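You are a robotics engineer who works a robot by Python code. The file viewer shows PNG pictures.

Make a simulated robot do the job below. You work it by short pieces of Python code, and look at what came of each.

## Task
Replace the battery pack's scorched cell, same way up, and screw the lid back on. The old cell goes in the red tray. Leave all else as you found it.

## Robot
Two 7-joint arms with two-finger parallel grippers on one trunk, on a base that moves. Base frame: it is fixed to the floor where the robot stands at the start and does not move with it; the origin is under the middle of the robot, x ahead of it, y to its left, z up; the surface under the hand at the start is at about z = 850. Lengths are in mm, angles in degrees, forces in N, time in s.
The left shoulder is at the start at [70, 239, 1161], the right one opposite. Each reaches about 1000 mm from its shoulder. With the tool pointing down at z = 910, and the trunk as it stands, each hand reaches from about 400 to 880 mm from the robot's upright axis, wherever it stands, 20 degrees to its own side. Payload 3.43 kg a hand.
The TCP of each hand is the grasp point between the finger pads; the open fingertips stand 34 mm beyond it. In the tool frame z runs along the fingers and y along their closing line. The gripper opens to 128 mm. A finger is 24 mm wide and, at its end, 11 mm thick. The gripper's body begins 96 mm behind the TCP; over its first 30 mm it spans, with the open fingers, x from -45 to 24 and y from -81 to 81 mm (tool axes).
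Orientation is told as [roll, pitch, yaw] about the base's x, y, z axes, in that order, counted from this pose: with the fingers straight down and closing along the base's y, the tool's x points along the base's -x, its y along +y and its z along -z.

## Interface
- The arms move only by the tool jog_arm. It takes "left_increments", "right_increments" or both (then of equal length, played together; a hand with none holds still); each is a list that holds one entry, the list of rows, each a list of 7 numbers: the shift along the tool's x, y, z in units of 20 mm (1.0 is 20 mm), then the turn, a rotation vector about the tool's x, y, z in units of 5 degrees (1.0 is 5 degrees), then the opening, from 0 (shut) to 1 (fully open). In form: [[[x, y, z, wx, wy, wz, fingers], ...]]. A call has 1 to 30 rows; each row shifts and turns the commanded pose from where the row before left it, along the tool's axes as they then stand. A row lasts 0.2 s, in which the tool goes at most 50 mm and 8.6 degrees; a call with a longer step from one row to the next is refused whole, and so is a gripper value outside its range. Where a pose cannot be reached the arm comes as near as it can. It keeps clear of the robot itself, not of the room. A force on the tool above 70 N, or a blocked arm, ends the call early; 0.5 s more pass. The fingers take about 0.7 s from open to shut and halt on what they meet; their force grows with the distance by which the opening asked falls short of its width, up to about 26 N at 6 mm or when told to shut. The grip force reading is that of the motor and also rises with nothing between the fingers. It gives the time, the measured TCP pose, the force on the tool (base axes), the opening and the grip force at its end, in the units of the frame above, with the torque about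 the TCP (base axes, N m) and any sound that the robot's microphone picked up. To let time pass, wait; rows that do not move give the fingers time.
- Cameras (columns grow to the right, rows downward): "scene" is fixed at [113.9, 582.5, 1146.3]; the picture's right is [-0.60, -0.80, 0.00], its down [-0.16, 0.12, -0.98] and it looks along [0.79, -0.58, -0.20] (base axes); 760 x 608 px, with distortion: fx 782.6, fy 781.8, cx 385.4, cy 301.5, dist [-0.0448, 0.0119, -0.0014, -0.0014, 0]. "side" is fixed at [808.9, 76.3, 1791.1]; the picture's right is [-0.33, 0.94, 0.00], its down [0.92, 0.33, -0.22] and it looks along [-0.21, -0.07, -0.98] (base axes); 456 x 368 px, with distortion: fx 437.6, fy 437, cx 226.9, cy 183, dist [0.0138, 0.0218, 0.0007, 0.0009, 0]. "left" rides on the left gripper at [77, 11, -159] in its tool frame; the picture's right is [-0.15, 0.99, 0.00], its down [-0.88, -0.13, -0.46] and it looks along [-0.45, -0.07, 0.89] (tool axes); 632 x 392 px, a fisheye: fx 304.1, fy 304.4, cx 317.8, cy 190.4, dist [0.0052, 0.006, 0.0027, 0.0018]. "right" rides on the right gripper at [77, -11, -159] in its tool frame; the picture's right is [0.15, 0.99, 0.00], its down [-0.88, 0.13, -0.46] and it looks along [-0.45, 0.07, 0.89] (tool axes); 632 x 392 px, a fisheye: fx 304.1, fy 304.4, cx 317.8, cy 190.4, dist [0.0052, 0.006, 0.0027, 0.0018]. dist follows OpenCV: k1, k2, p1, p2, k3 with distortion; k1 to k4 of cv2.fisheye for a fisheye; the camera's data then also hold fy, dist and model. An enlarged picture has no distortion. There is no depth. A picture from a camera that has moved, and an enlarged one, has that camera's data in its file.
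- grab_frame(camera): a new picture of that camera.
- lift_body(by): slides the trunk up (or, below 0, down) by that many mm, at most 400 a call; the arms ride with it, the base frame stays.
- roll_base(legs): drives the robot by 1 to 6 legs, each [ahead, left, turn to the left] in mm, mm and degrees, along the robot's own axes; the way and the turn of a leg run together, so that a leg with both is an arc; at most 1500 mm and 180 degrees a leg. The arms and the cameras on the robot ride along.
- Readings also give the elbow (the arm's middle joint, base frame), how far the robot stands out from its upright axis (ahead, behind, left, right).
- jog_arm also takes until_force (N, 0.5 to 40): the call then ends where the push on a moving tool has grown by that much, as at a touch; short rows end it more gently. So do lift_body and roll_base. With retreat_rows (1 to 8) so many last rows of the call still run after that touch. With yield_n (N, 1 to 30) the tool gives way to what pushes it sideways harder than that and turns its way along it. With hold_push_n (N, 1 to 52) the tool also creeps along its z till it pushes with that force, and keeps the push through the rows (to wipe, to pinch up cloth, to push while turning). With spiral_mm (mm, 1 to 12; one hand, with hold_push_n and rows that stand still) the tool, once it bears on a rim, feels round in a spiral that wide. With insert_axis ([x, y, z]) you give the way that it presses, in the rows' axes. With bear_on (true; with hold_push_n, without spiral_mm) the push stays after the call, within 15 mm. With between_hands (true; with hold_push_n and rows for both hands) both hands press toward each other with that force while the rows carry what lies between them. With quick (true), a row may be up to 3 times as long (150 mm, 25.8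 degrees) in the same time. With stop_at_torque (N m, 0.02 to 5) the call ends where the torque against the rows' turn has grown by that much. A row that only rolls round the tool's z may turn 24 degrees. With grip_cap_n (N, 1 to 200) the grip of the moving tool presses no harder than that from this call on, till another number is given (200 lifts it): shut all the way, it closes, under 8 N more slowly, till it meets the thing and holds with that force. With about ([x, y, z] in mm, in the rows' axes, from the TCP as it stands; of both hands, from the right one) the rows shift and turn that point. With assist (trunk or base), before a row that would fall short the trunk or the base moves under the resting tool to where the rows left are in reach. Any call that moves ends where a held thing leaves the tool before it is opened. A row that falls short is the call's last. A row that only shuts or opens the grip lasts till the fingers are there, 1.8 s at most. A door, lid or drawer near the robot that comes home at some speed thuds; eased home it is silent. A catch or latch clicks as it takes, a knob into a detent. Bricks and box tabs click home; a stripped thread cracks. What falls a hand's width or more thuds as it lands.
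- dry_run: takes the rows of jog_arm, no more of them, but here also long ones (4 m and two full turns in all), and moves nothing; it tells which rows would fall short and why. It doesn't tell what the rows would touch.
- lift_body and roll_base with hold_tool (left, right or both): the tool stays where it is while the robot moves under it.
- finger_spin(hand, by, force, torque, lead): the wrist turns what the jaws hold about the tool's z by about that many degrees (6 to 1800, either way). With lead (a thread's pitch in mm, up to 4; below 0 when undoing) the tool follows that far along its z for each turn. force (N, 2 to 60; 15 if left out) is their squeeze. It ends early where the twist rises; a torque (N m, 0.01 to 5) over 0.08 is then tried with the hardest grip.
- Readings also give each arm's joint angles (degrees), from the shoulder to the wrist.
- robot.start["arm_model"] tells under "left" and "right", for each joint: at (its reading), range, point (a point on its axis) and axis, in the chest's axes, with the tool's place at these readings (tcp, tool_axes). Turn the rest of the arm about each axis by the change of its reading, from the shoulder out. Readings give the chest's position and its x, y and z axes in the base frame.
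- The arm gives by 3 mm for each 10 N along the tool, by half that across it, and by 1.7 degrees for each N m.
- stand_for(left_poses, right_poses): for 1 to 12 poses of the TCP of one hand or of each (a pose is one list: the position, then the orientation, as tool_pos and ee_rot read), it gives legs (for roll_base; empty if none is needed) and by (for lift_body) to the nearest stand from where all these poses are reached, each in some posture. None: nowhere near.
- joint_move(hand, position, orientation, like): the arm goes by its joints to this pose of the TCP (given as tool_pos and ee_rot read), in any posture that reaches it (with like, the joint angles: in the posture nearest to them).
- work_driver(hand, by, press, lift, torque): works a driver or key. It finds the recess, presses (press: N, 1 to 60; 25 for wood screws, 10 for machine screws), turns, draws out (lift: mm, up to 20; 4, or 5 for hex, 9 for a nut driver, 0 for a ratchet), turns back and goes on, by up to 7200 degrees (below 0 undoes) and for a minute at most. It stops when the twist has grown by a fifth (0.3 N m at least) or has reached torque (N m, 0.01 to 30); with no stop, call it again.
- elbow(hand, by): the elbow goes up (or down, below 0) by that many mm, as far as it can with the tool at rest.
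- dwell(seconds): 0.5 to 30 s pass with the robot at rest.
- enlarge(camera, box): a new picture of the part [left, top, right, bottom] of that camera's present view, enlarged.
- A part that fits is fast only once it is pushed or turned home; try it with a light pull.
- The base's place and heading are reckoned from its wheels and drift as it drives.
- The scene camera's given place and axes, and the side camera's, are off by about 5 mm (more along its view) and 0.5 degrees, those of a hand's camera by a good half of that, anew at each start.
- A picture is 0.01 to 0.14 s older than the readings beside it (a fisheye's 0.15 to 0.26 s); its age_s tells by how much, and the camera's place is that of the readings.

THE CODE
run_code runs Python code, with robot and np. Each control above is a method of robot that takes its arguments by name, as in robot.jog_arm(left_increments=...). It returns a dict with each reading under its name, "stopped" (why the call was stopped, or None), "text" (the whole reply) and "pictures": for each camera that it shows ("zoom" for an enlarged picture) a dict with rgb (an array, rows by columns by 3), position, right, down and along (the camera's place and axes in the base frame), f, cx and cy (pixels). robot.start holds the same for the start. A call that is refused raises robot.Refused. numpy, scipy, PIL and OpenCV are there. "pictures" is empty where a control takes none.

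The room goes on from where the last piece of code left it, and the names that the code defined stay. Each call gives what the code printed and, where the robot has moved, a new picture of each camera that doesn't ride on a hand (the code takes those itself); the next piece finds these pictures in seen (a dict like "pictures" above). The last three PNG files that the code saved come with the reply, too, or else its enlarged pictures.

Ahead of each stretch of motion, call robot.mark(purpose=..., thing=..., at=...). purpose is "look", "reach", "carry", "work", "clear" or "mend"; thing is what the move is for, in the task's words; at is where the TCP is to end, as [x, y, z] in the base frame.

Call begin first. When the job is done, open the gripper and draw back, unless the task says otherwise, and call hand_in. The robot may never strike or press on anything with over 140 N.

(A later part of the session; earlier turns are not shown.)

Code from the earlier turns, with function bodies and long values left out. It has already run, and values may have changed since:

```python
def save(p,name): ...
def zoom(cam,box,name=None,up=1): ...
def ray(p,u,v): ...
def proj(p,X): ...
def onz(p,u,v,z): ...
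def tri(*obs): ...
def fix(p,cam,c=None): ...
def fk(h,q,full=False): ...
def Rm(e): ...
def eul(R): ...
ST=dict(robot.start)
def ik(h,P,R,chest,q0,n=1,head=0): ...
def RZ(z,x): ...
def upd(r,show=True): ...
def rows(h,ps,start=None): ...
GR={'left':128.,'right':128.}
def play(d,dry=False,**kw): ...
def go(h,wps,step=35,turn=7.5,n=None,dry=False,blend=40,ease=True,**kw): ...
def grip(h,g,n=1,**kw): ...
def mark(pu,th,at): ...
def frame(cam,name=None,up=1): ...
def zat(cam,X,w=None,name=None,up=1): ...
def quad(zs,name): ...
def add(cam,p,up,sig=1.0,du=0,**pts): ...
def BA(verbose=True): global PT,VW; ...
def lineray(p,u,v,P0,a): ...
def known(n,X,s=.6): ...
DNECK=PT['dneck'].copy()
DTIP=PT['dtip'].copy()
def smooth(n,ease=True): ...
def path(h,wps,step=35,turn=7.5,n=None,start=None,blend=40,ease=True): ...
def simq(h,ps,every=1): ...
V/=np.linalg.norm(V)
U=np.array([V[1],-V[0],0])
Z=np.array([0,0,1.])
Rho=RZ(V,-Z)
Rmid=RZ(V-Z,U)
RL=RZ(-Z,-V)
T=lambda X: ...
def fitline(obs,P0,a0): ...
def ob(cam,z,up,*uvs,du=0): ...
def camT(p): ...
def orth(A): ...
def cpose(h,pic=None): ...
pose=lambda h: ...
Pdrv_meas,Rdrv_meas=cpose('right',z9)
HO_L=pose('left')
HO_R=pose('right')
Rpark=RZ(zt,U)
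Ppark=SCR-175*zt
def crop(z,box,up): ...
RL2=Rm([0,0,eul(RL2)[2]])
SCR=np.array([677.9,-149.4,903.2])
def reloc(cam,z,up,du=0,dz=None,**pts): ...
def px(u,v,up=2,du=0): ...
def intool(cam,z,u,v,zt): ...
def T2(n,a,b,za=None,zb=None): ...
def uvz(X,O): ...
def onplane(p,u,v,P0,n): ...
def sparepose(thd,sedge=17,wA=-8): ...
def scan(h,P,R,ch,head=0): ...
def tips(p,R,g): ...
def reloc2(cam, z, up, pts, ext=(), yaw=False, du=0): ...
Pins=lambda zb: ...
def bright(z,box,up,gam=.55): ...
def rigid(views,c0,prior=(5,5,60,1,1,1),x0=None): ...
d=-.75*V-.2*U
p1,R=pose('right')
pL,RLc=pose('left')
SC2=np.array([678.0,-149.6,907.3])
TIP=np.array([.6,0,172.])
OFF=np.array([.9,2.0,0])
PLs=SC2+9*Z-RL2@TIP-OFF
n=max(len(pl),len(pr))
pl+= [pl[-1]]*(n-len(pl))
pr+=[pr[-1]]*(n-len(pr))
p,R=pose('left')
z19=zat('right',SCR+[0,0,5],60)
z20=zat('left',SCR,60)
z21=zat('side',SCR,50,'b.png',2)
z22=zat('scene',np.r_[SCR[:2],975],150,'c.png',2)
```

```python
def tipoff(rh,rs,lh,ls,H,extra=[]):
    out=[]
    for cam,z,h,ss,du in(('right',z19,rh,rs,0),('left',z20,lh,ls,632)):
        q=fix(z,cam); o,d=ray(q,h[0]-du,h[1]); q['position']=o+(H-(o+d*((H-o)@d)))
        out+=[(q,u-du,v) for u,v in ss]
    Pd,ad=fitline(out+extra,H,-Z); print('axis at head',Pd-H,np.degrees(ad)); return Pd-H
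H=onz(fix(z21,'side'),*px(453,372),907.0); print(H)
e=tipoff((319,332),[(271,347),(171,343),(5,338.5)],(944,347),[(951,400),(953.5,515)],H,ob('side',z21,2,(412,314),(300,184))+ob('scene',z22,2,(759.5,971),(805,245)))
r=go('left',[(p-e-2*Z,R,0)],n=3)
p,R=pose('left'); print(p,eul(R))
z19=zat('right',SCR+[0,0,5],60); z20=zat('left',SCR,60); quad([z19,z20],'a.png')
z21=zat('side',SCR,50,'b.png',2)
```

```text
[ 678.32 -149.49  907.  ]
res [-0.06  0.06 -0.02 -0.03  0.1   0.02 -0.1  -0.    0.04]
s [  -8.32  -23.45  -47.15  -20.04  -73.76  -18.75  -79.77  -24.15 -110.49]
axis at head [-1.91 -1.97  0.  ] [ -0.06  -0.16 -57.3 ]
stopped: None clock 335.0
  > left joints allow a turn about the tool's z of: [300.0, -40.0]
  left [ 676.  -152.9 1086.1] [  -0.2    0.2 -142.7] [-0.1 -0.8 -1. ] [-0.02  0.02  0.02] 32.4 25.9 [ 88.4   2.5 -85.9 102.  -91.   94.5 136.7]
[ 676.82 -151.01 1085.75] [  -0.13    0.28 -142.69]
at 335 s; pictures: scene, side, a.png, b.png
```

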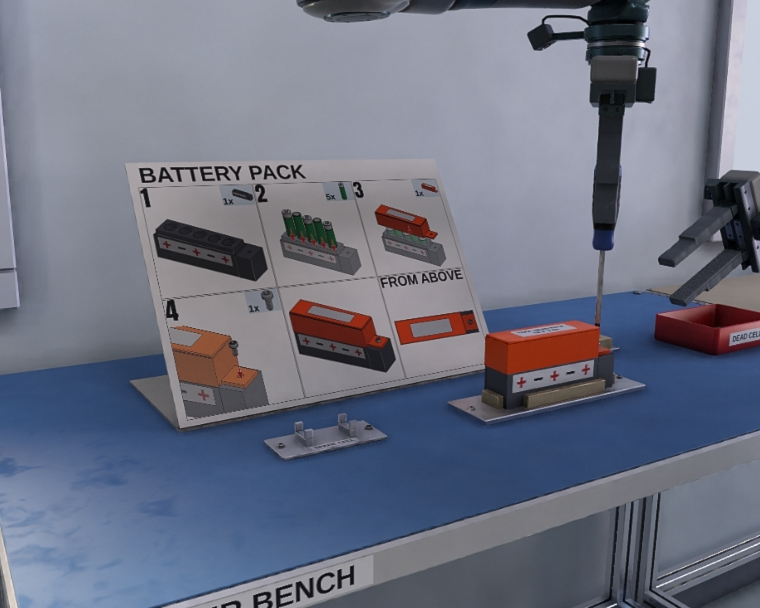

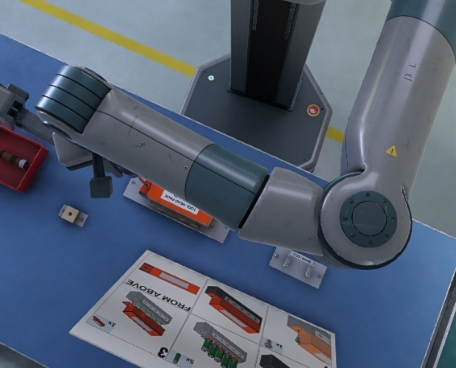

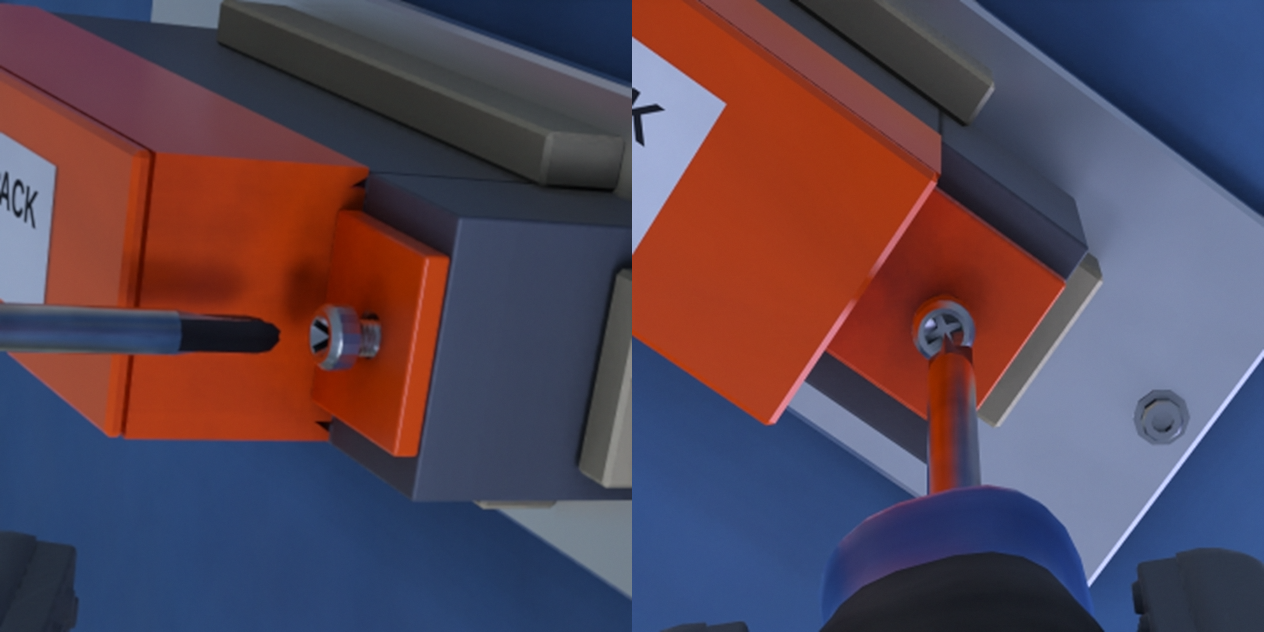

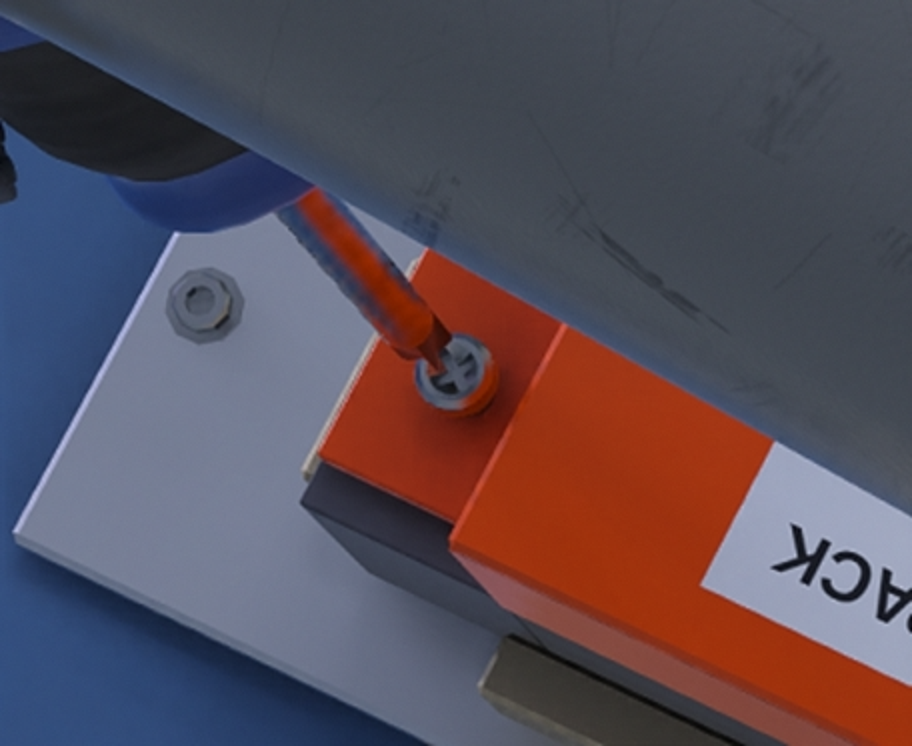

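```python
z19=zat('right',SCR+[0,0,5],60); z20=zat('left',SCR,60); quad([z19,z20],'a.png')
print(pose('left'))
print(ST.get('text') if isinstance(ST,dict) else ST)
```

```text
(array([ 676.82, -151.01, 1085.75]), array([[ 0.8 ,  0.61,  0.  ],
       [ 0.61, -0.8 ,  0.  ],
       [ 0.  , -0.  , -1.  ]]))
clock: 0.0
left_tool_pos: [582.1, 206.4, 1096.8]
left_ee_rot: [0.0, 0.1, 0.0]
left_ft_force: [-0.7, -0.3, 0.5]
left_moment: [0.0, 0.0, -0.04]
left_grip_width: 128.0
left_grip_force: 0.1
left_joint angles: [93.2, 37.3, -66.7, 102.0, -81.9, 114.0, -113.1]
left_elbow: [427.3, 474.8, 1190.8]
right_tool_pos: [507.0, -300.2, 1093.4]
right_ee_rot: [0.0, 0.1, 0.0]
right_ft_force: [-0.2, -0.2, 0.8]
right_moment: [-0.01, 0.0, 0.02]
right_grip_width: 128.0
right_grip_force: 0.0
right_joint angles: [90.9, 52.7, -62.2, 115.8, -76.3, 115.2, -113.7]
right_elbow: [354.9, -563.5, 1181.3]
trunk travel left (down, up): [-641.0, 299.0]
robot x, y, heading: [-4.3, -1.0, -0.2]
stands out: [635.0, 299.0, 557.0, 646.0]
chest position: [5.1, -0.4, 1159.9]
chest axes: [[1.0, 0.0, -0.0041], [0.0, 1.0, 0.0004], [0.0041, -0.0004, 1.0]]
at 335 s; pictures: a.png
```

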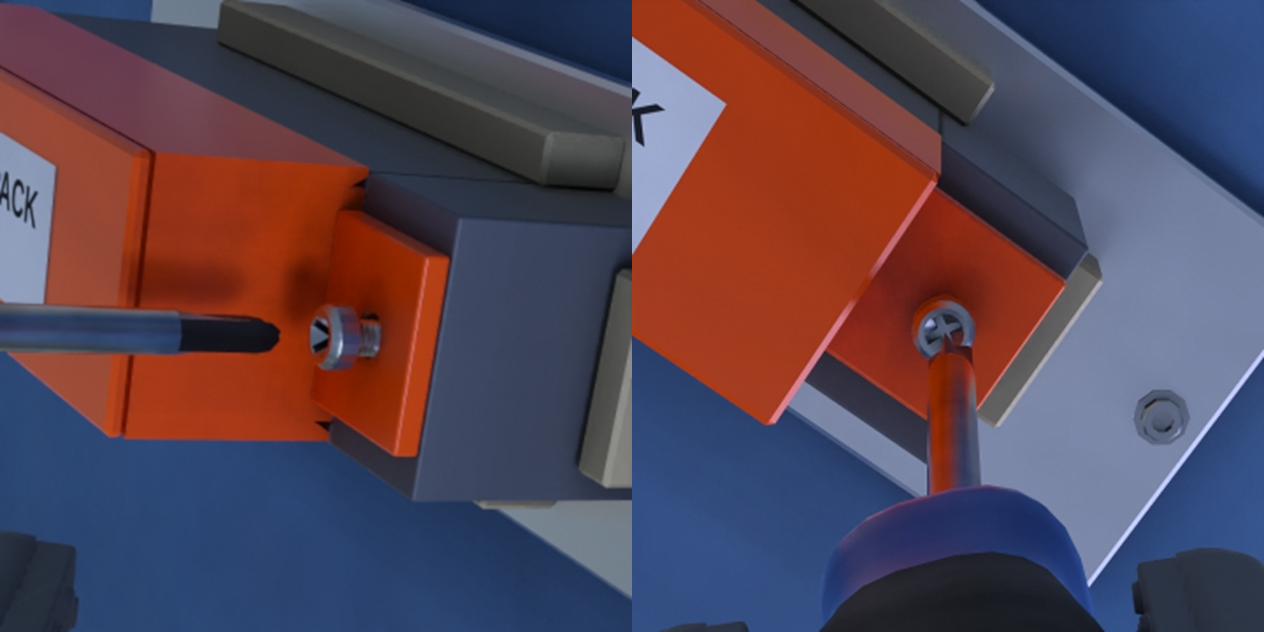

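```python
p,R=pose('left')
mark('work','lid screw',p-[0,0,12])
r=robot.work_driver(hand='left',by=2500,press=10,lift=4)
upd(r,'left')
print(r['text'])
z19=zat('right',SCR+[0,0,5],60); z20=zat('left',SCR,60); quad([z19,z20],'a.png')
```

```text
stopped: None clock 387.0
  > turned: 541.0
  left [ 675.8 -149.9 1078.5] [  0.1  -0.3 -52.2] [ 0.4  0.3 -1.1] [-0.03  0.   -0.02] 32.4 26.0 [  90.4    3.2  -89.1  102.7  -89.9   90.6 -132.7]
clock: 387.0
left_tool_pos: [675.8, -149.9, 1078.5]
left_ee_rot: [0.1, -0.3, -52.2]
left_ft_force: [0.4, 0.3, -1.1]
left_moment: [-0.03, 0.0, -0.02]
left_grip_width: 32.4
left_grip_force: 26.0
left_joint angles: [90.4, 3.2, -89.1, 102.7, -89.9, 90.6, -132.7]
left_elbow: [693.2, 191.0, 1313.1]
right_tool_pos: [661.2, -308.1, 983.2]
right_ee_rot: [-62.4, 0.4, 174.0]
right_ft_force: [0.0, 0.5, 0.4]
right_moment: [-0.02, 0.0, 0.02]
right_grip_width: 48.4
right_grip_force: 0.1
right_joint angles: [53.4, 75.8, -82.0, 112.7, -37.6, 39.8, -1.7]
right_elbow: [376.8, -688.8, 1227.0]
trunk travel left (down, up): [-789.0, 151.0]
robot x, y, heading: [193.0, -44.0, 0.3]
stands out: [568.0, 299.0, 306.0, 724.0]
chest position: [199.8, -43.5, 1308.2]
chest axes: [[1.0, 0.0007, -0.0037], [-0.0007, 1.0, 0.0022], [0.0037, -0.0022, 1.0]]
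turned: 541.0
at 387 s; pictures: scene, side, a.png
```

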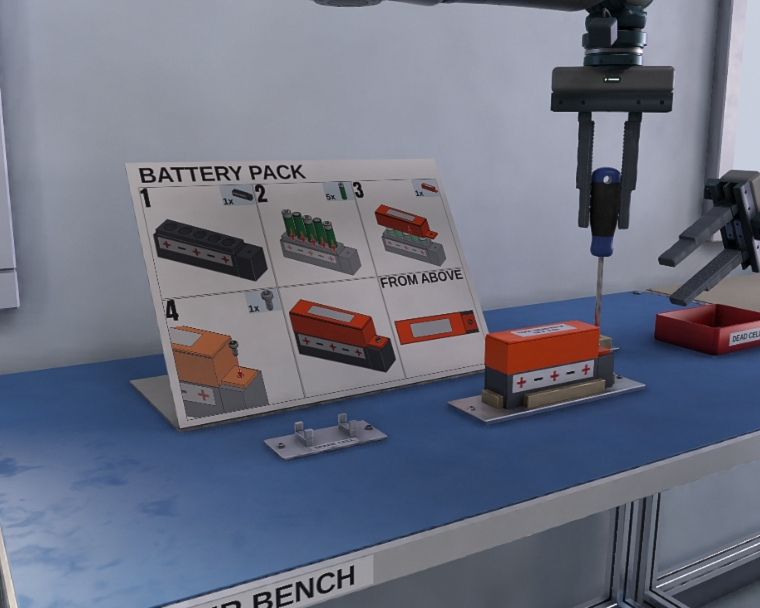

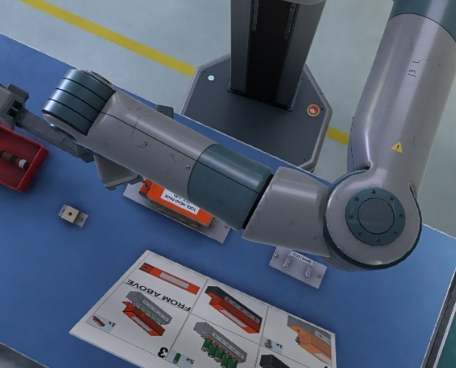

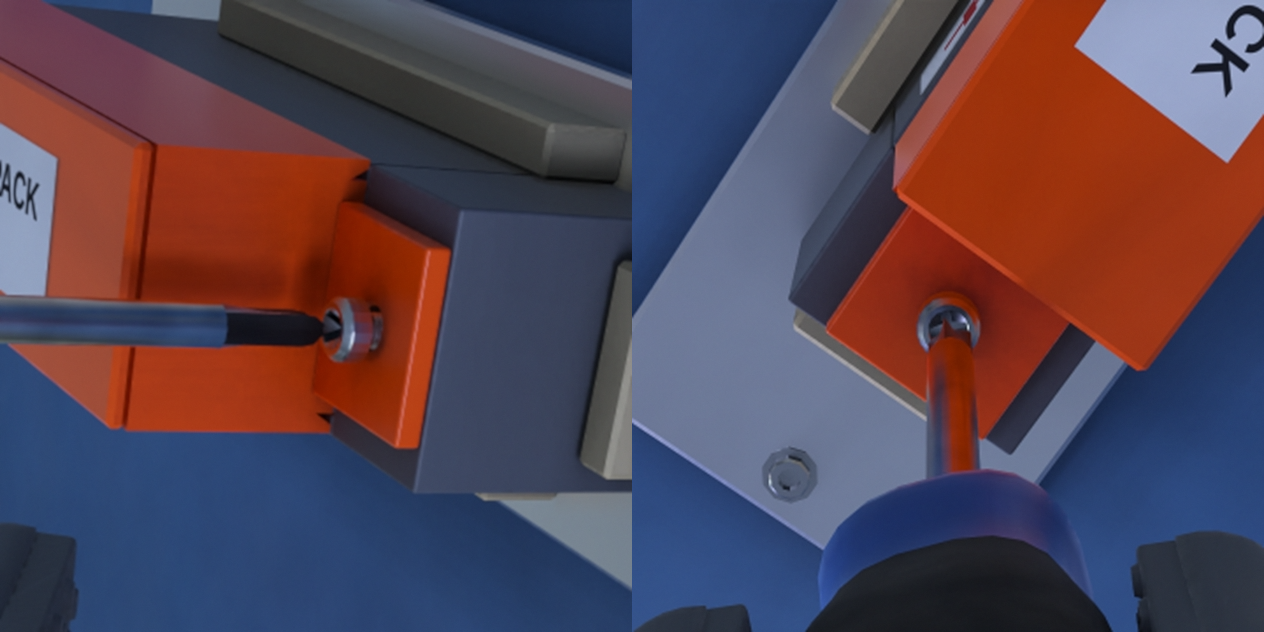

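```python
r=robot.work_driver(hand='left',by=2200,press=10,lift=4)
upd(r,'left')
z19=zat('right',SCR+[0,0,5],60); z20=zat('left',SCR,60); quad([z19,z20],'a.png')
```

```text
stopped: None clock 436.2
  > turned: 998.0
  left [ 675.6 -148.9 1075.9] [ -0.3  -0.3 -32.6] [0.5 0.1 0.2] [-0.02  0.01 -0.01] 32.3 26.4 [  90.6    3.5  -89.8  102.9  -89.8   89.6 -113.2]
at 436 s; pictures: scene, side, a.png
```

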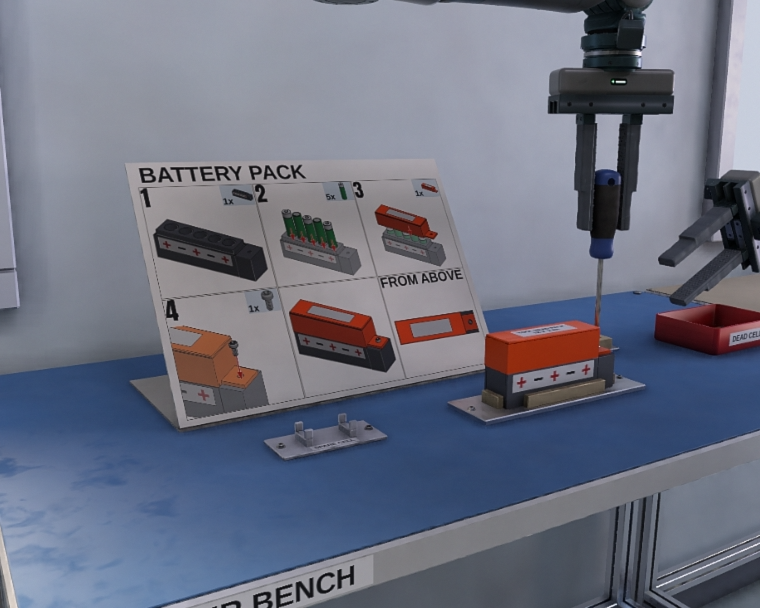

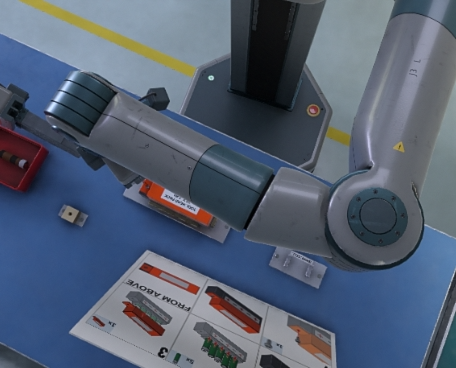

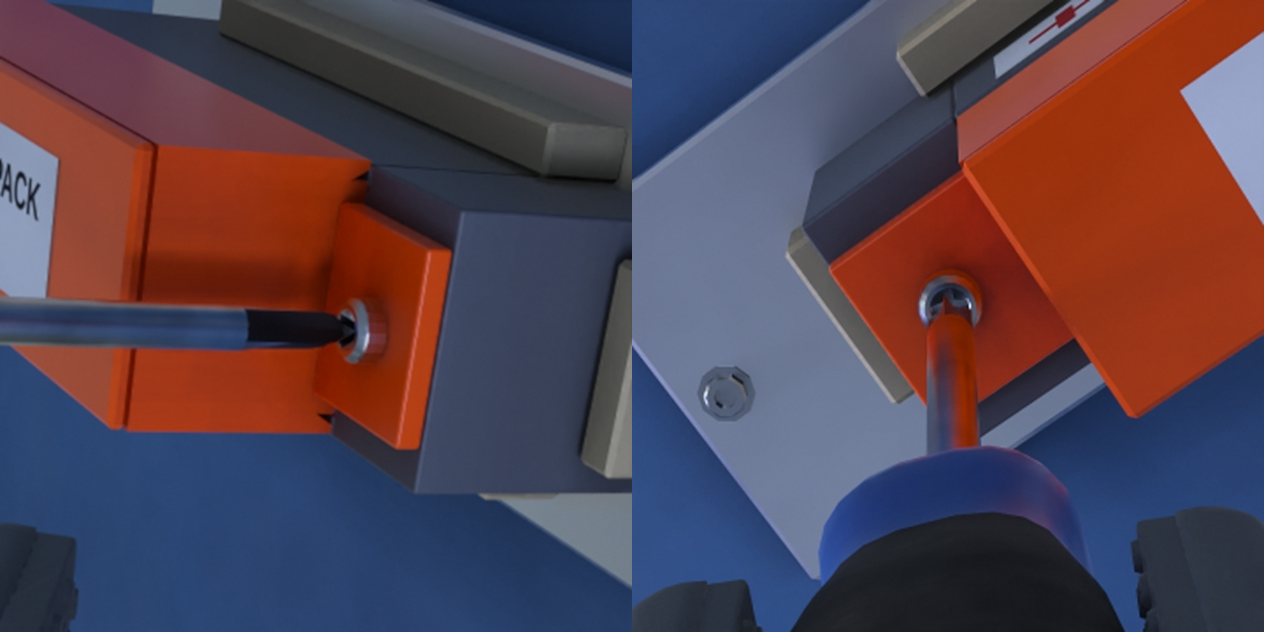

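```python
r=robot.work_driver(hand='left',by=1200,press=10,lift=4)
upd(r,'left')
print(r['text'].split('chest axes')[1])
z19=zat('right',SCR+[0,0,5],60); z20=zat('left',SCR,60); quad([z19,z20],'a.png')
```

```text
stopped: the twist has grown clock 444.4
  > turned: 140.0
  left [ 676.  -151.2 1070.8] [-0.1 -0.1 -4.3] [ 0.  -0.2  0.2] [ 0.03  0.03 -0.01] 32.3 25.9 [ 90.4   3.1 -90.5 102.6 -90.1  89.3 -84.8]
: [[1.0, 0.0006, -0.0036], [-0.0006, 1.0, 0.0022], [0.0036, -0.0022, 1.0]]
turned: 140.0
stopped: the twist has grown
at 444 s; pictures: scene, side, a.png
```

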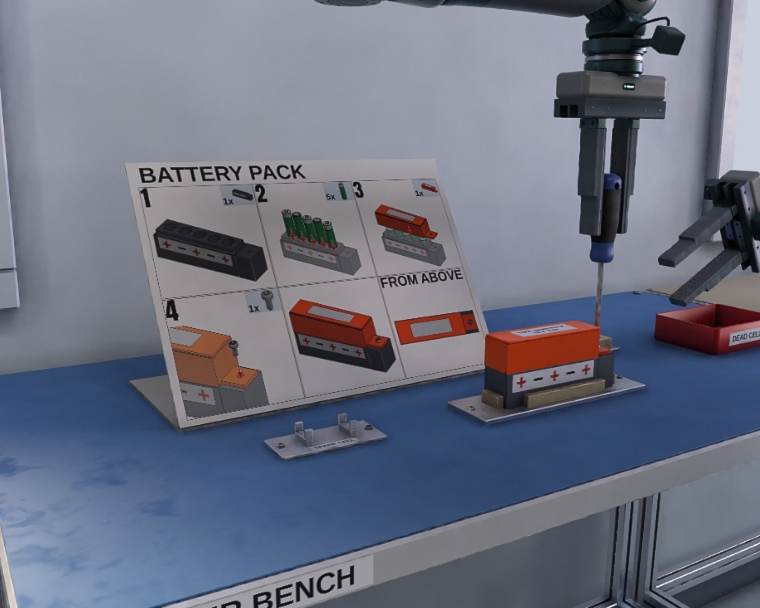

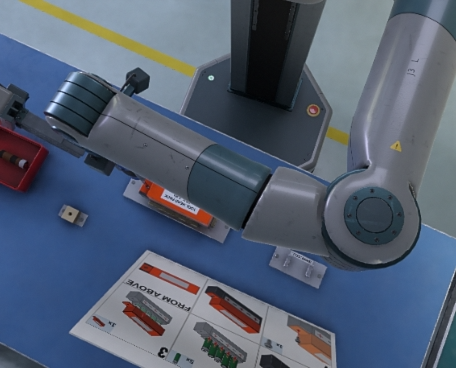

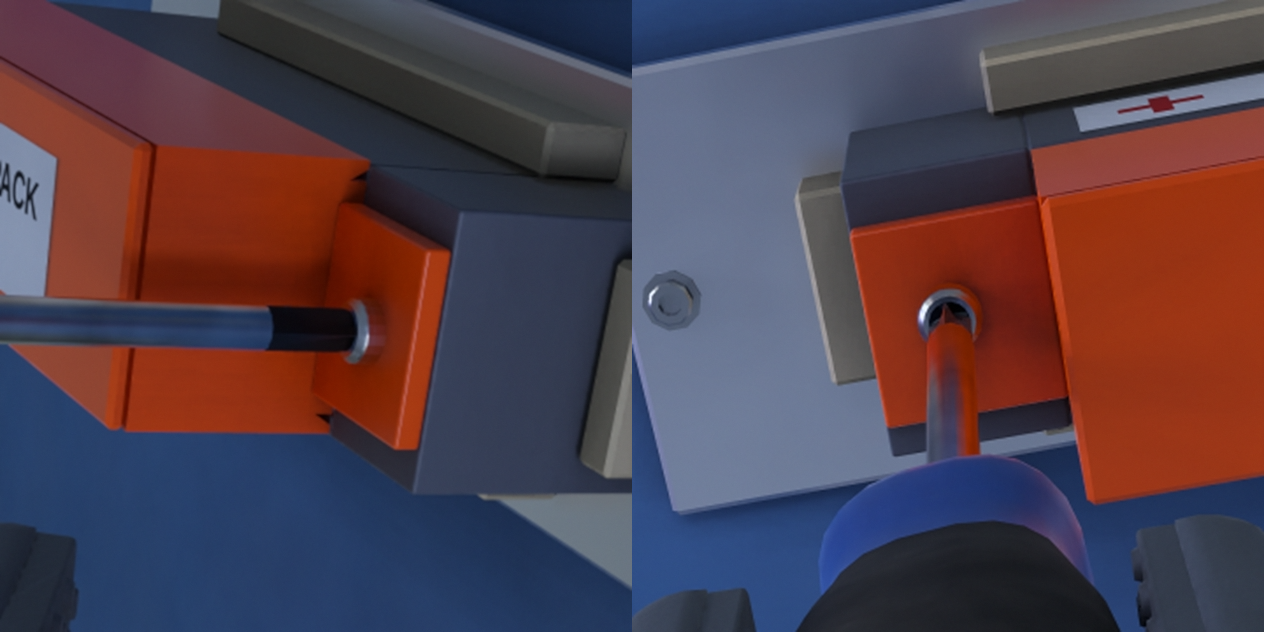

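```python
za=zat('right',SCR+[0,0,-2],28); zb=zat('scene',SCR+[0,0,-2],40); quad([za,zb],'a.png')
print(HO_L,HO_R,Rho,RL,Rmid,Pdrv_meas,Rdrv_meas,U,V,OFF,GR)
```

```text
(array([ 676.46, -152.87, 1127.73]), array([[-0.1 , -0.99, -0.  ],
       [-0.99,  0.1 ,  0.01],
       [-0.01,  0.  , -1.  ]])) (array([ 672.2 , -179.56, 1075.19]), array([[-0.  , -0.99,  0.1 ],
       [ 0.01,  0.1 ,  0.99],
       [-1.  ,  0.  ,  0.01]])) [[-0.   -0.99  0.11]
 [-0.    0.11  0.99]
 [-1.    0.    0.  ]] [[-0.11 -0.99 -0.  ]
 [-0.99  0.11 -0.  ]
 [ 0.    0.   -1.  ]] [[ 0.99 -0.08  0.08]
 [-0.11 -0.7   0.7 ]
 [ 0.   -0.71 -0.71]] [ 932.35 -437.37  889.43] [[ 0.27  0.96 -0.02]
 [ 0.96 -0.27 -0.06]
 [-0.06  0.   -1.  ]] [ 0.99 -0.11  0.  ] [0.11 0.99 0.  ] [0.9 2.  0. ] {'left': np.float64(0.0), 'right': np.float64(50.0)}
at 444 s; pictures: a.png
```

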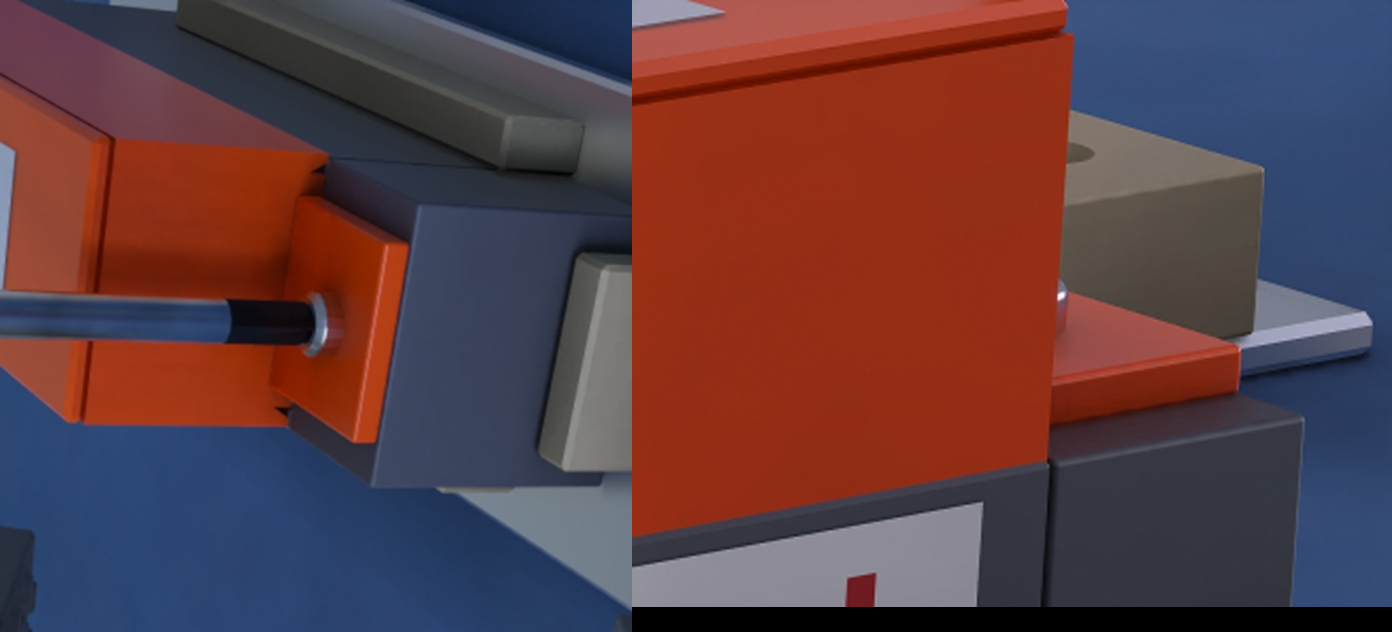

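```python
pl,Rl=pose('left'); pr,Rr=pose('right')
print(pl,pr)
PL=np.array([pl[0],pl[1],1127.7])
axis=PL+RL@np.array([0.3,0,52.0])
PRg=axis-27*V
print(PRg, HO_R[0]-HO_L[0], PRg-PL)
n=18
psl=path('left',[(pl+[0,0,10],None,None,6),(PL,RL,None)],step=20,turn=7.5,n=n,blend=10)
psr=path('right',[(PRg-55*V,Rho,50)],step=20,turn=7.5,n=n)
def chk(h,ps):
    rs=np.array(rows(h,ps)); print(h,len(rs),'max step',(np.linalg.norm(rs[:,:3],axis=1)*20).max().round(1),'max turn',(np.linalg.norm(rs[:,3:6],axis=1)*5).max().round(1))
chk('left',psl); chk('right',psr)
print(Rr, Rho)
r=play({'left':psl,'right':psr},dry=True)
```

```text
[ 676.88 -148.52 1072.46] [ 660.38 -307.41  984.59]
[ 673.95 -175.66 1075.7 ] [ -4.26 -26.69 -52.54] [ -2.92 -27.14 -52.  ]
left 18 max step 4.5 max turn 6.3
right 18 max step 7.5 max turn 5.9
[[ 0.99 -0.04  0.1 ]
 [-0.11 -0.46  0.88]
 [ 0.01 -0.88 -0.47]] [[-0.   -0.99  0.11]
 [-0.    0.11  0.99]
 [-1.    0.    0.  ]]
18 rows; every row is in reach
at 444 s; pictures: scene, side
```

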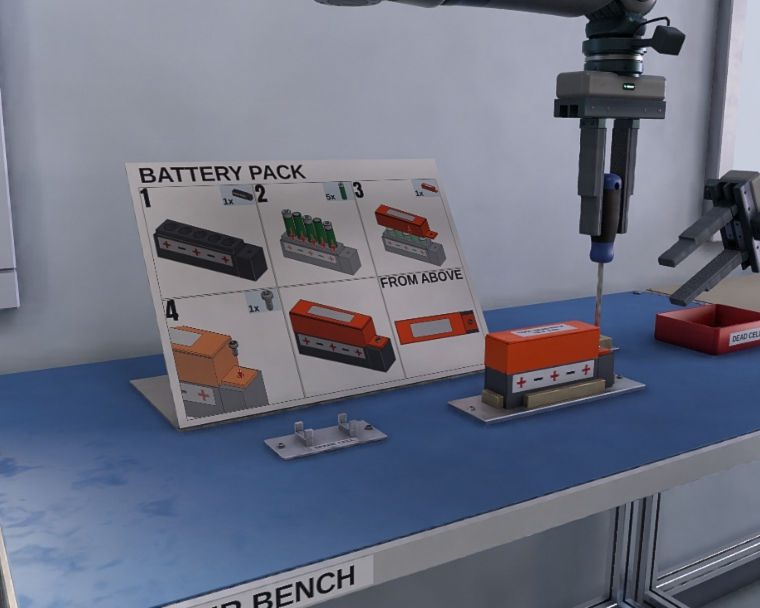

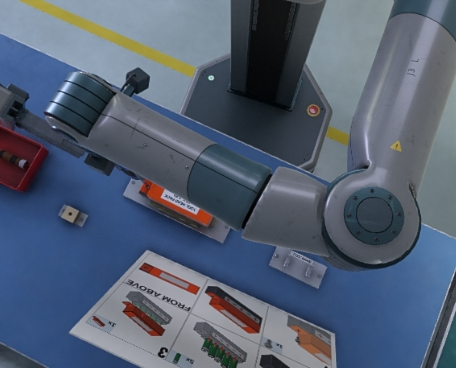

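```python
mark('reach','screwdriver',PRg)
n=16
psl=path('left',[(pl+[0,0,10],None,None,6),(PL,RL,None)],step=20,turn=7.5,n=n,blend=10)
psr=path('right',[(PRg-55*V,Rho,50)],step=20,turn=7.5,n=n)
chk('left',psl); chk('right',psr)
r=play({'left':psl,'right':psr})
fr=frame('right'); fl=frame('left')
pl,Rl=pose('left'); pr,Rr=pose('right')
print(pl,pr)
za=zat('right',pl-[0,0,70],200); zb=zat('left',pl-[0,0,52]-30*V,200); quad([za,zb],'a.png')
```

```text
left 16 max step 4.8 max turn 7.2
right 16 max step 8.6 max turn 6.7
stopped: None clock 448.2
  > left joints allow a turn about the tool's z of: [170.0, -170.0]
  > right joints allow a turn about the tool's z of: [150.0, -290.0]
  left [ 675.8 -149.8 1126.1] [-0.2  0.  84.3] [-0.1  0.3 -0.6] [-0.01  0.05  0.  ] 32.3 26.1 [ 95.7   3.  -87.8 102.  -84.3  91.2   3.4]
  right [ 668.  -230.  1075.8] [ 69.9 -89.7  14.2] [-0.1  0.6 -0.3] [ 0.    0.03 -0.02] 48.4 0.2 [ 55.8  70.2 -86.8 114.2   2.8  40.9  56.8]
[ 676.41 -149.22 1124.84] [ 667.62 -230.29 1074.02]
at 448 s; pictures: scene, side, a.png
```

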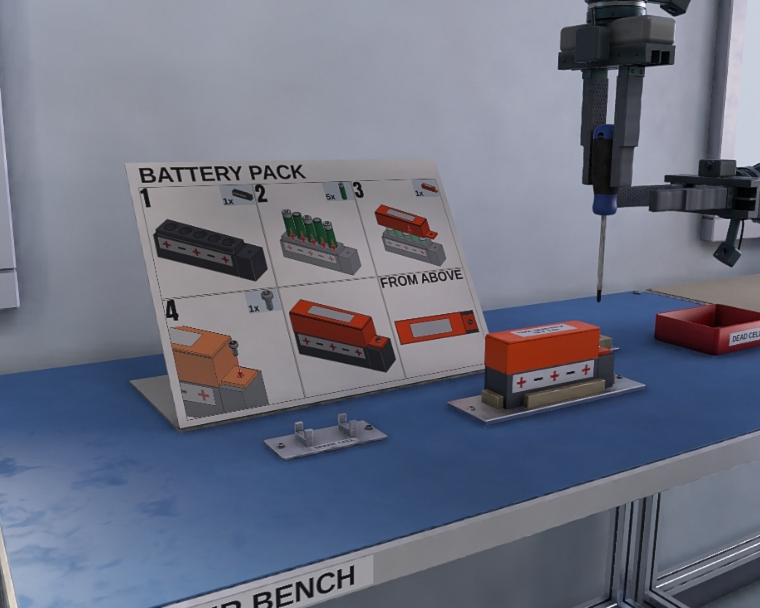

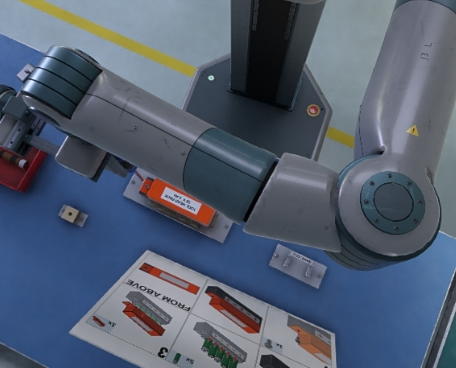

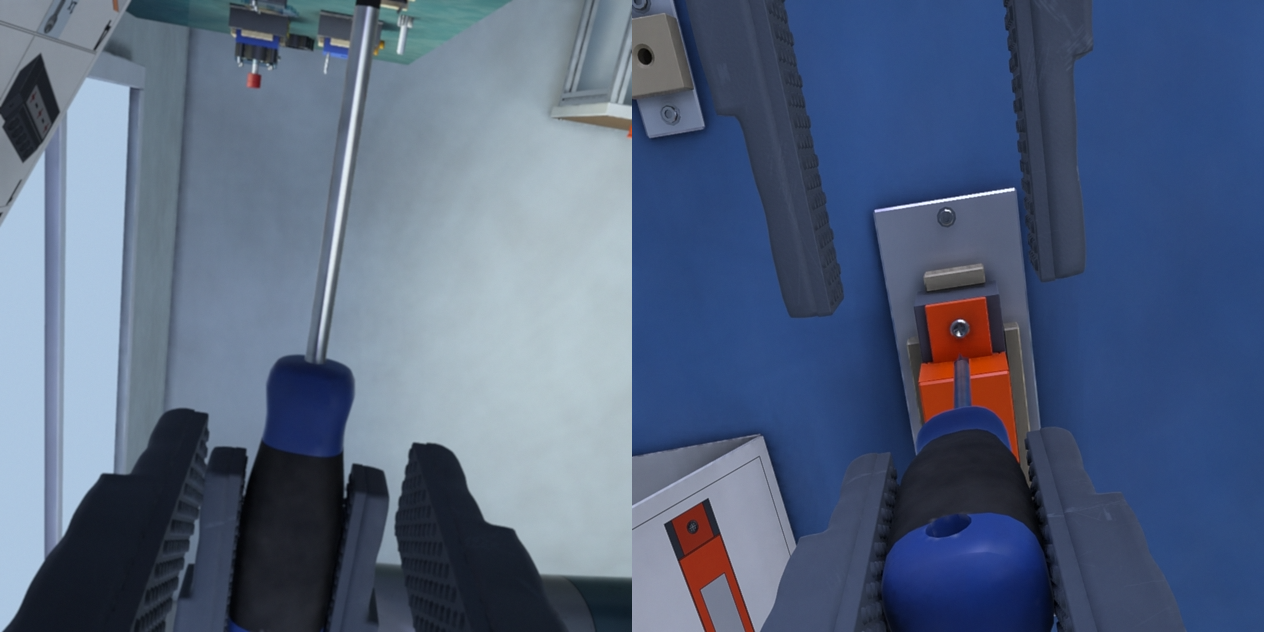

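```python
tg=pr+54*V+[0,0,-1]
r=go('right',[(tg,Rho,44)],step=14)
fr=frame('right'); 
pl,Rl=pose('left'); pr,Rr=pose('right'); print(pl,pr,Rr.T@(pl-pr))
za=zat('right',pl-[0,0,55],120); zb=zat('left',pl-[0,0,52]-10*V,120); zc=zat('scene',pl-[0,0,45],140); quad([za,zb,zc],'a.png')
```

```text
stopped: None clock 450.0
  > right joints allow a turn about the tool's z of: [160.0, -290.0]
  right [ 673.9 -175.1 1074.5] [ 87.7 -89.8  -3.9] [ 0.8 -0.1  0.3] [ 0.02 -0.01 -0.01] 45.2 0.0 [ 55.4  64.7 -86.1 116.8   2.8  32.5  56.7]
[ 676.36 -149.14 1124.84] [ 673.82 -174.34 1073.34] [-51.5    0.6   25.32]
at 450 s; pictures: scene, side
```

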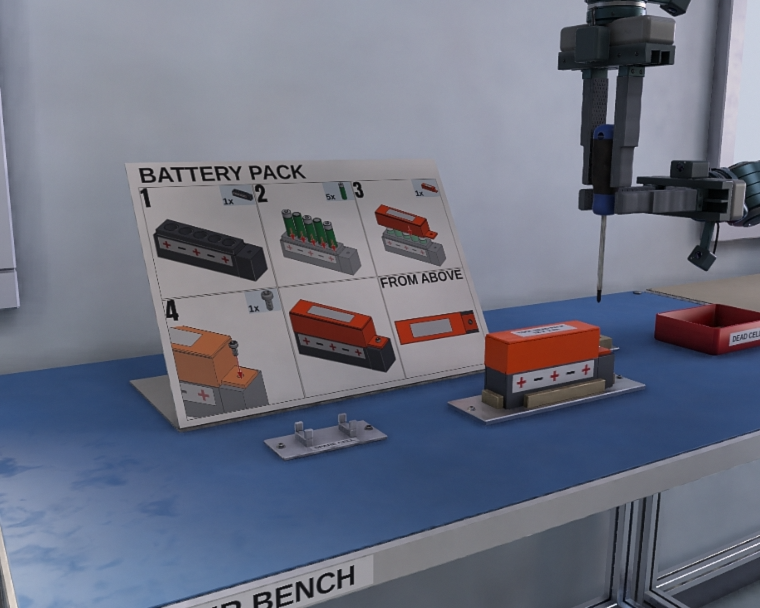

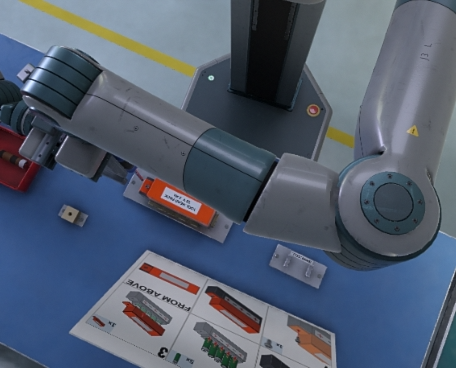

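```python
za=zat('right',pl-[0,0,55],120); zb=zat('left',pl-[0,0,52]-10*V,120); quad([za,zb],'b.png')
```

```text
at 450 s; pictures: b.png
```

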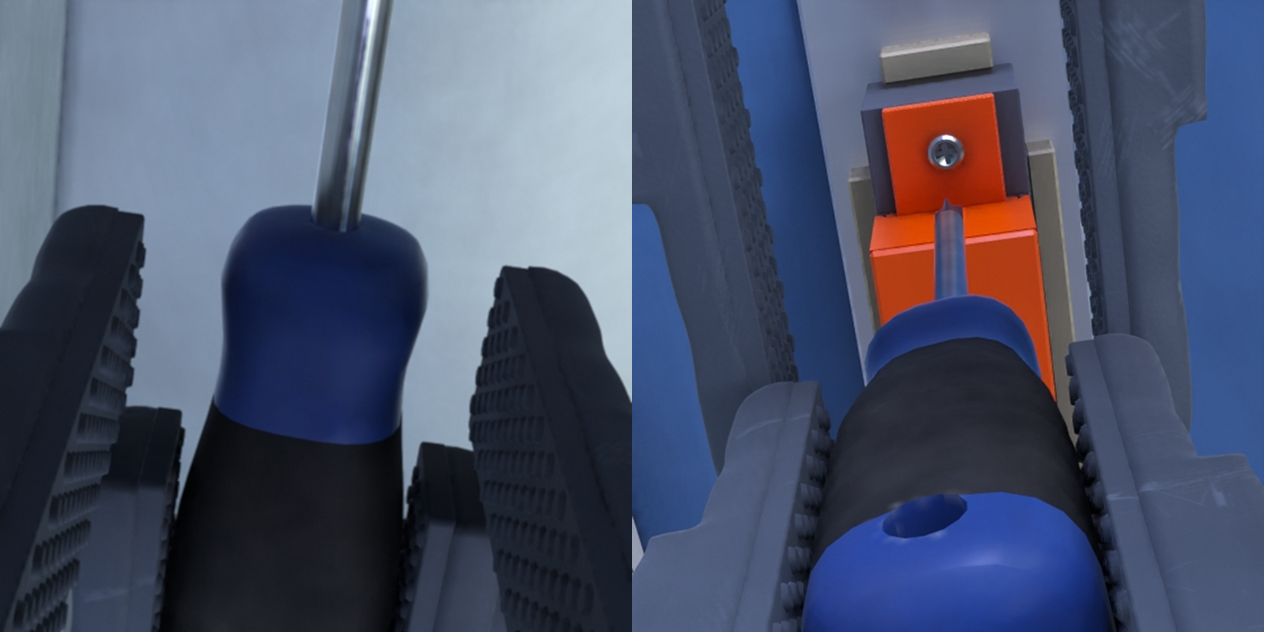

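```python
r=grip('right',0,grip_cap_n=200)
print(r['left_ft_force'],r['left_moment'])
pl,Rl=pose('left'); pr,Rr=pose('right')
# plan the left hand's way clear and the right hand's way to the driver's place
print(eul(Rmid),eul(Rdrv_meas),DNECK,DTIP)
Pd=Pdrv_meas-OFF
ps=path('right',[(np.array([775,-330,1020.]),Rmid,None),(Pd+[0,0,45],Rdrv_meas,None)],step=35,turn=7.8)
chk('right',ps)
for q,Q,g in ps:
    tip=q+Q@np.array([120,0,25.]); butt=q+Q@np.array([-85,0,25.]); cam=q+Q@np.array([77,-11,-159.])
    print(q.round(0),'tip',tip.round(0),'butt',butt.round(0),'cam',cam.round(0))
r=play({'right':ps},dry=True)
```

```text
stopped: None clock 450.9
  > left_mean force: [0.59, 0.2, -1.72]
  > right_mean force: [-0.82, 0.16, 0.27]
  > right joints allow a turn about the tool's z of: [160.0, -290.0]
  right [ 673.1 -175.1 1073.7] [ 27.7 -89.9  56.1] [-1.5  1.3  1.4] [0.01 0.01 0.  ] 26.5 25.9 [ 55.5  64.7 -86.1 116.8   2.6  32.5  56.6]
[0.8, 0.3, -2.3] [-0.05, -0.05, 0.01]
[-45.     0.   173.85] [   0.09   -3.51 -105.82] [ 936.36 -423.02  860.71] [ 964.16 -324.24  854.32]
right 27 max step 17.4 max turn 7.6
[ 677. -181. 1073.] tip [ 684. -159.  953.] butt [ 675. -154. 1157.] cam [ 677. -342. 1000.]
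[ 683. -190. 1070.] tip [ 700. -174.  949.] butt [ 673. -160. 1152.] cam [ 695. -355. 1005.]
[ 691. -202. 1065.] tip [ 720. -192.  947.] butt [ 671. -167. 1144.] cam [ 717. -369. 1012.]
[ 699. -214. 1061.] tip [ 740. -209.  946.] butt [ 668. -176. 1135.] cam [ 738. -382. 1022.]
[ 707. -226. 1057.] tip [ 760. -225.  947.] butt [ 667. -185. 1125.] cam [ 758. -394. 1032.]
[ 714. -238. 1053.] tip [ 780. -240.  949.] butt [ 666. -196. 1113.] cam [ 775. -404. 1044.]
[ 722. -250. 1048.] tip [ 799. -255.  953.] butt [ 665. -207. 1101.] cam [ 791. -413. 1057.]
[ 730. -262. 1044.] tip [ 817. -268.  958.] butt [ 666. -219. 1087.] cam [ 805. -420. 1070.]
[ 738. -274. 1040.] tip [ 834. -281.  964.] butt [ 667. -232. 1073.] cam [ 816. -427. 1083.]
[ 746. -286. 1036.] tip [ 850. -292.  971.] butt [ 670. -245. 1058.] cam [ 825. -432. 1097.]
[ 754. -298. 1031.] tip [ 864. -302.  979.] butt [ 674. -260. 1043.] cam [ 832. -436. 1110.]
[ 762. -310. 1027.] tip [ 877. -312.  987.] butt [ 680. -275. 1028.] cam [ 837. -439. 1122.]
[ 770. -321. 1023.] tip [ 889. -319.  996.] butt [ 687. -291. 1013.] cam [ 841. -441. 1133.]
[ 780. -332. 1018.] tip [ 900. -323.  999.] butt [ 696. -309. 1000.] cam [ 850. -439. 1140.]
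[ 792. -342. 1011.] tip [ 912. -321.  998.] butt [ 707. -329.  988.] cam [ 866. -434. 1142.]
[ 805. -351. 1004.] tip [ 922. -317.  993.] butt [ 720. -349.  977.] cam [ 884. -426. 1143.]
[ 818. -360.  997.] tip [ 931. -314.  988.] butt [ 735. -369.  967.] cam [ 899. -417. 1143.]
[ 831. -369.  989.] tip [ 939. -311.  981.] butt [ 750. -389.  958.] cam [ 912. -408. 1142.]
[ 844. -378.  982.] tip [ 945. -309.  974.] butt [ 768. -409.  950.] cam [ 923. -398. 1139.]
[ 857. -387.  975.] tip [ 950. -308.  965.] butt [ 786. -429.  942.] cam [ 932. -389. 1136.]
[ 870. -396.  968.] tip [ 954. -308.  956.] butt [ 805. -447.  936.] cam [ 938. -380. 1131.]
[ 883. -406.  961.] tip [ 957. -309.  946.] butt [ 826. -465.  930.] cam [ 943. -372. 1124.]
[ 896. -415.  954.] tip [ 959. -311.  935.] butt [ 847. -482.  925.] cam [ 945. -365. 1116.]
[ 909. -424.  947.] tip [ 961. -315.  924.] butt [ 869. -498.  920.] cam [ 946. -359. 1107.]
[ 920. -432.  941.] tip [ 963. -320.  913.] butt [ 888. -511.  917.] cam [ 946. -355. 1098.]
[ 928. -437.  936.] tip [ 963. -324.  906.] butt [ 901. -519.  916.] cam [ 945. -354. 1092.]
[ 931. -439.  934.] tip [ 964. -326.  902.] butt [ 908. -522.  915.] cam [ 944. -353. 1088.]
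27 rows; every row is in reach
at 451 s; pictures: scene, side
```

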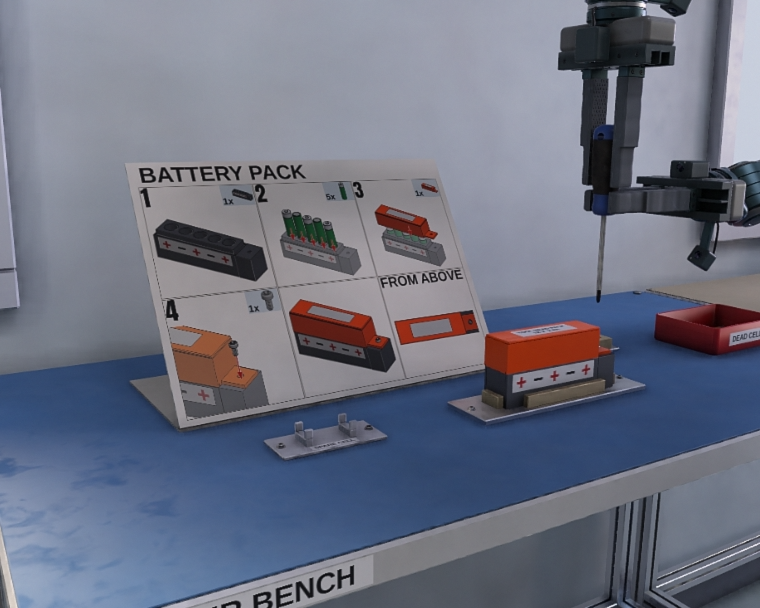

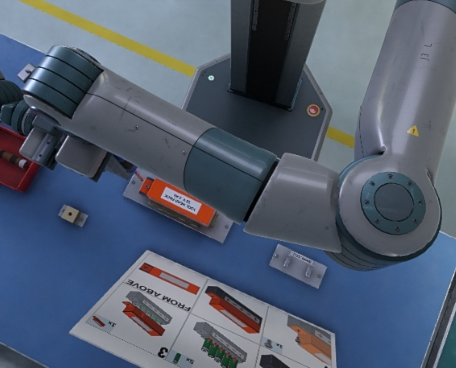

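```python
PLend=np.array([600,140,1190.])
mark('clear','screwdriver',PLend)
pl,Rl=pose('left')
GR['left']=62
ps=[(pl,Rl,48),(pl,Rl,62),(pl+1.5*V,Rl,62)]+path('left',[(pl+45*V+[0,0,15],None,64,20),(PLend,None,90)],step=38,start=(pl+1.5*V,Rl))
chk('left',ps)
d=play({'left':ps},dry=True)
if 'every row is in reach' in d['text']:
    r=play({'left':ps})
    print(r['right_grip_width'],r['right_ft_force'])
    frame('right','a.png')
```

```text
left 15 max step 35.3 max turn 0.0
15 rows; every row is in reach
stopped: None clock 455.0
  > left joints allow a turn about the tool's z of: [170.0, -180.0]
  left [ 597.5  141.1 1189.6] [-0.2  0.3 84.1] [-0.7 -0.7  0.4] [ 0.03 -0.03 -0.02] 90.4 0.1 [101.2  44.6 -79.8 136.7 -71.7  96.   -2. ]
26.5 [0.6, 0.0, -0.2]
at 455 s; pictures: scene, side, a.png
```

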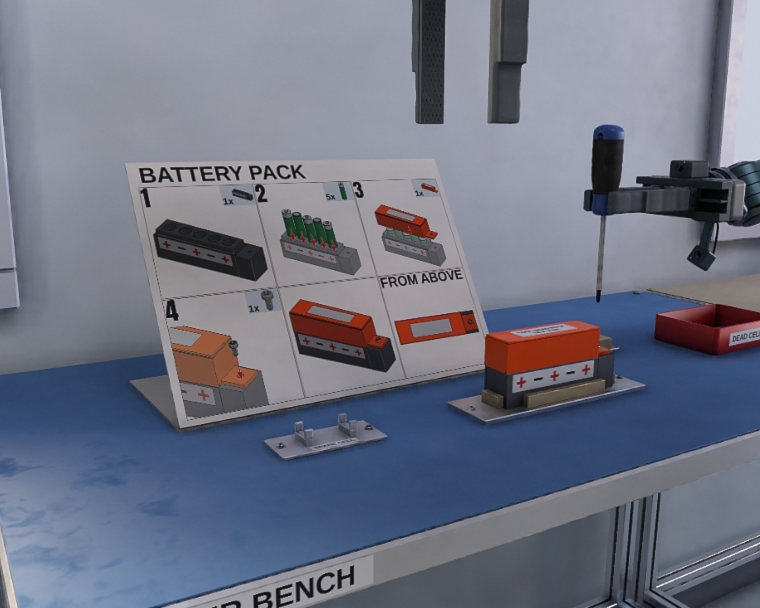

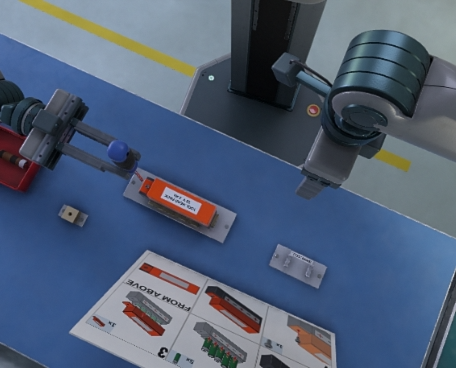

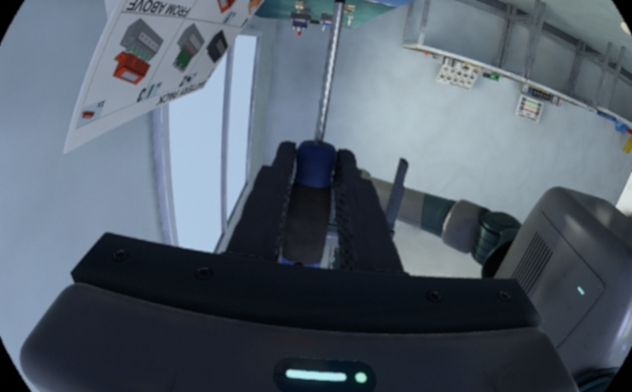

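```python
pr,Rr=pose('right')
zs=zat('scene',np.array([676,-149,1055.]),130,'a.png'); zd=zat('side',np.array([676,-149,1055.]),40,'b.png'); zr=zat('right',np.array([676,-149,1020.]),170,'c.png')
```

```text
at 455 s; pictures: a.png, b.png, c.png
```

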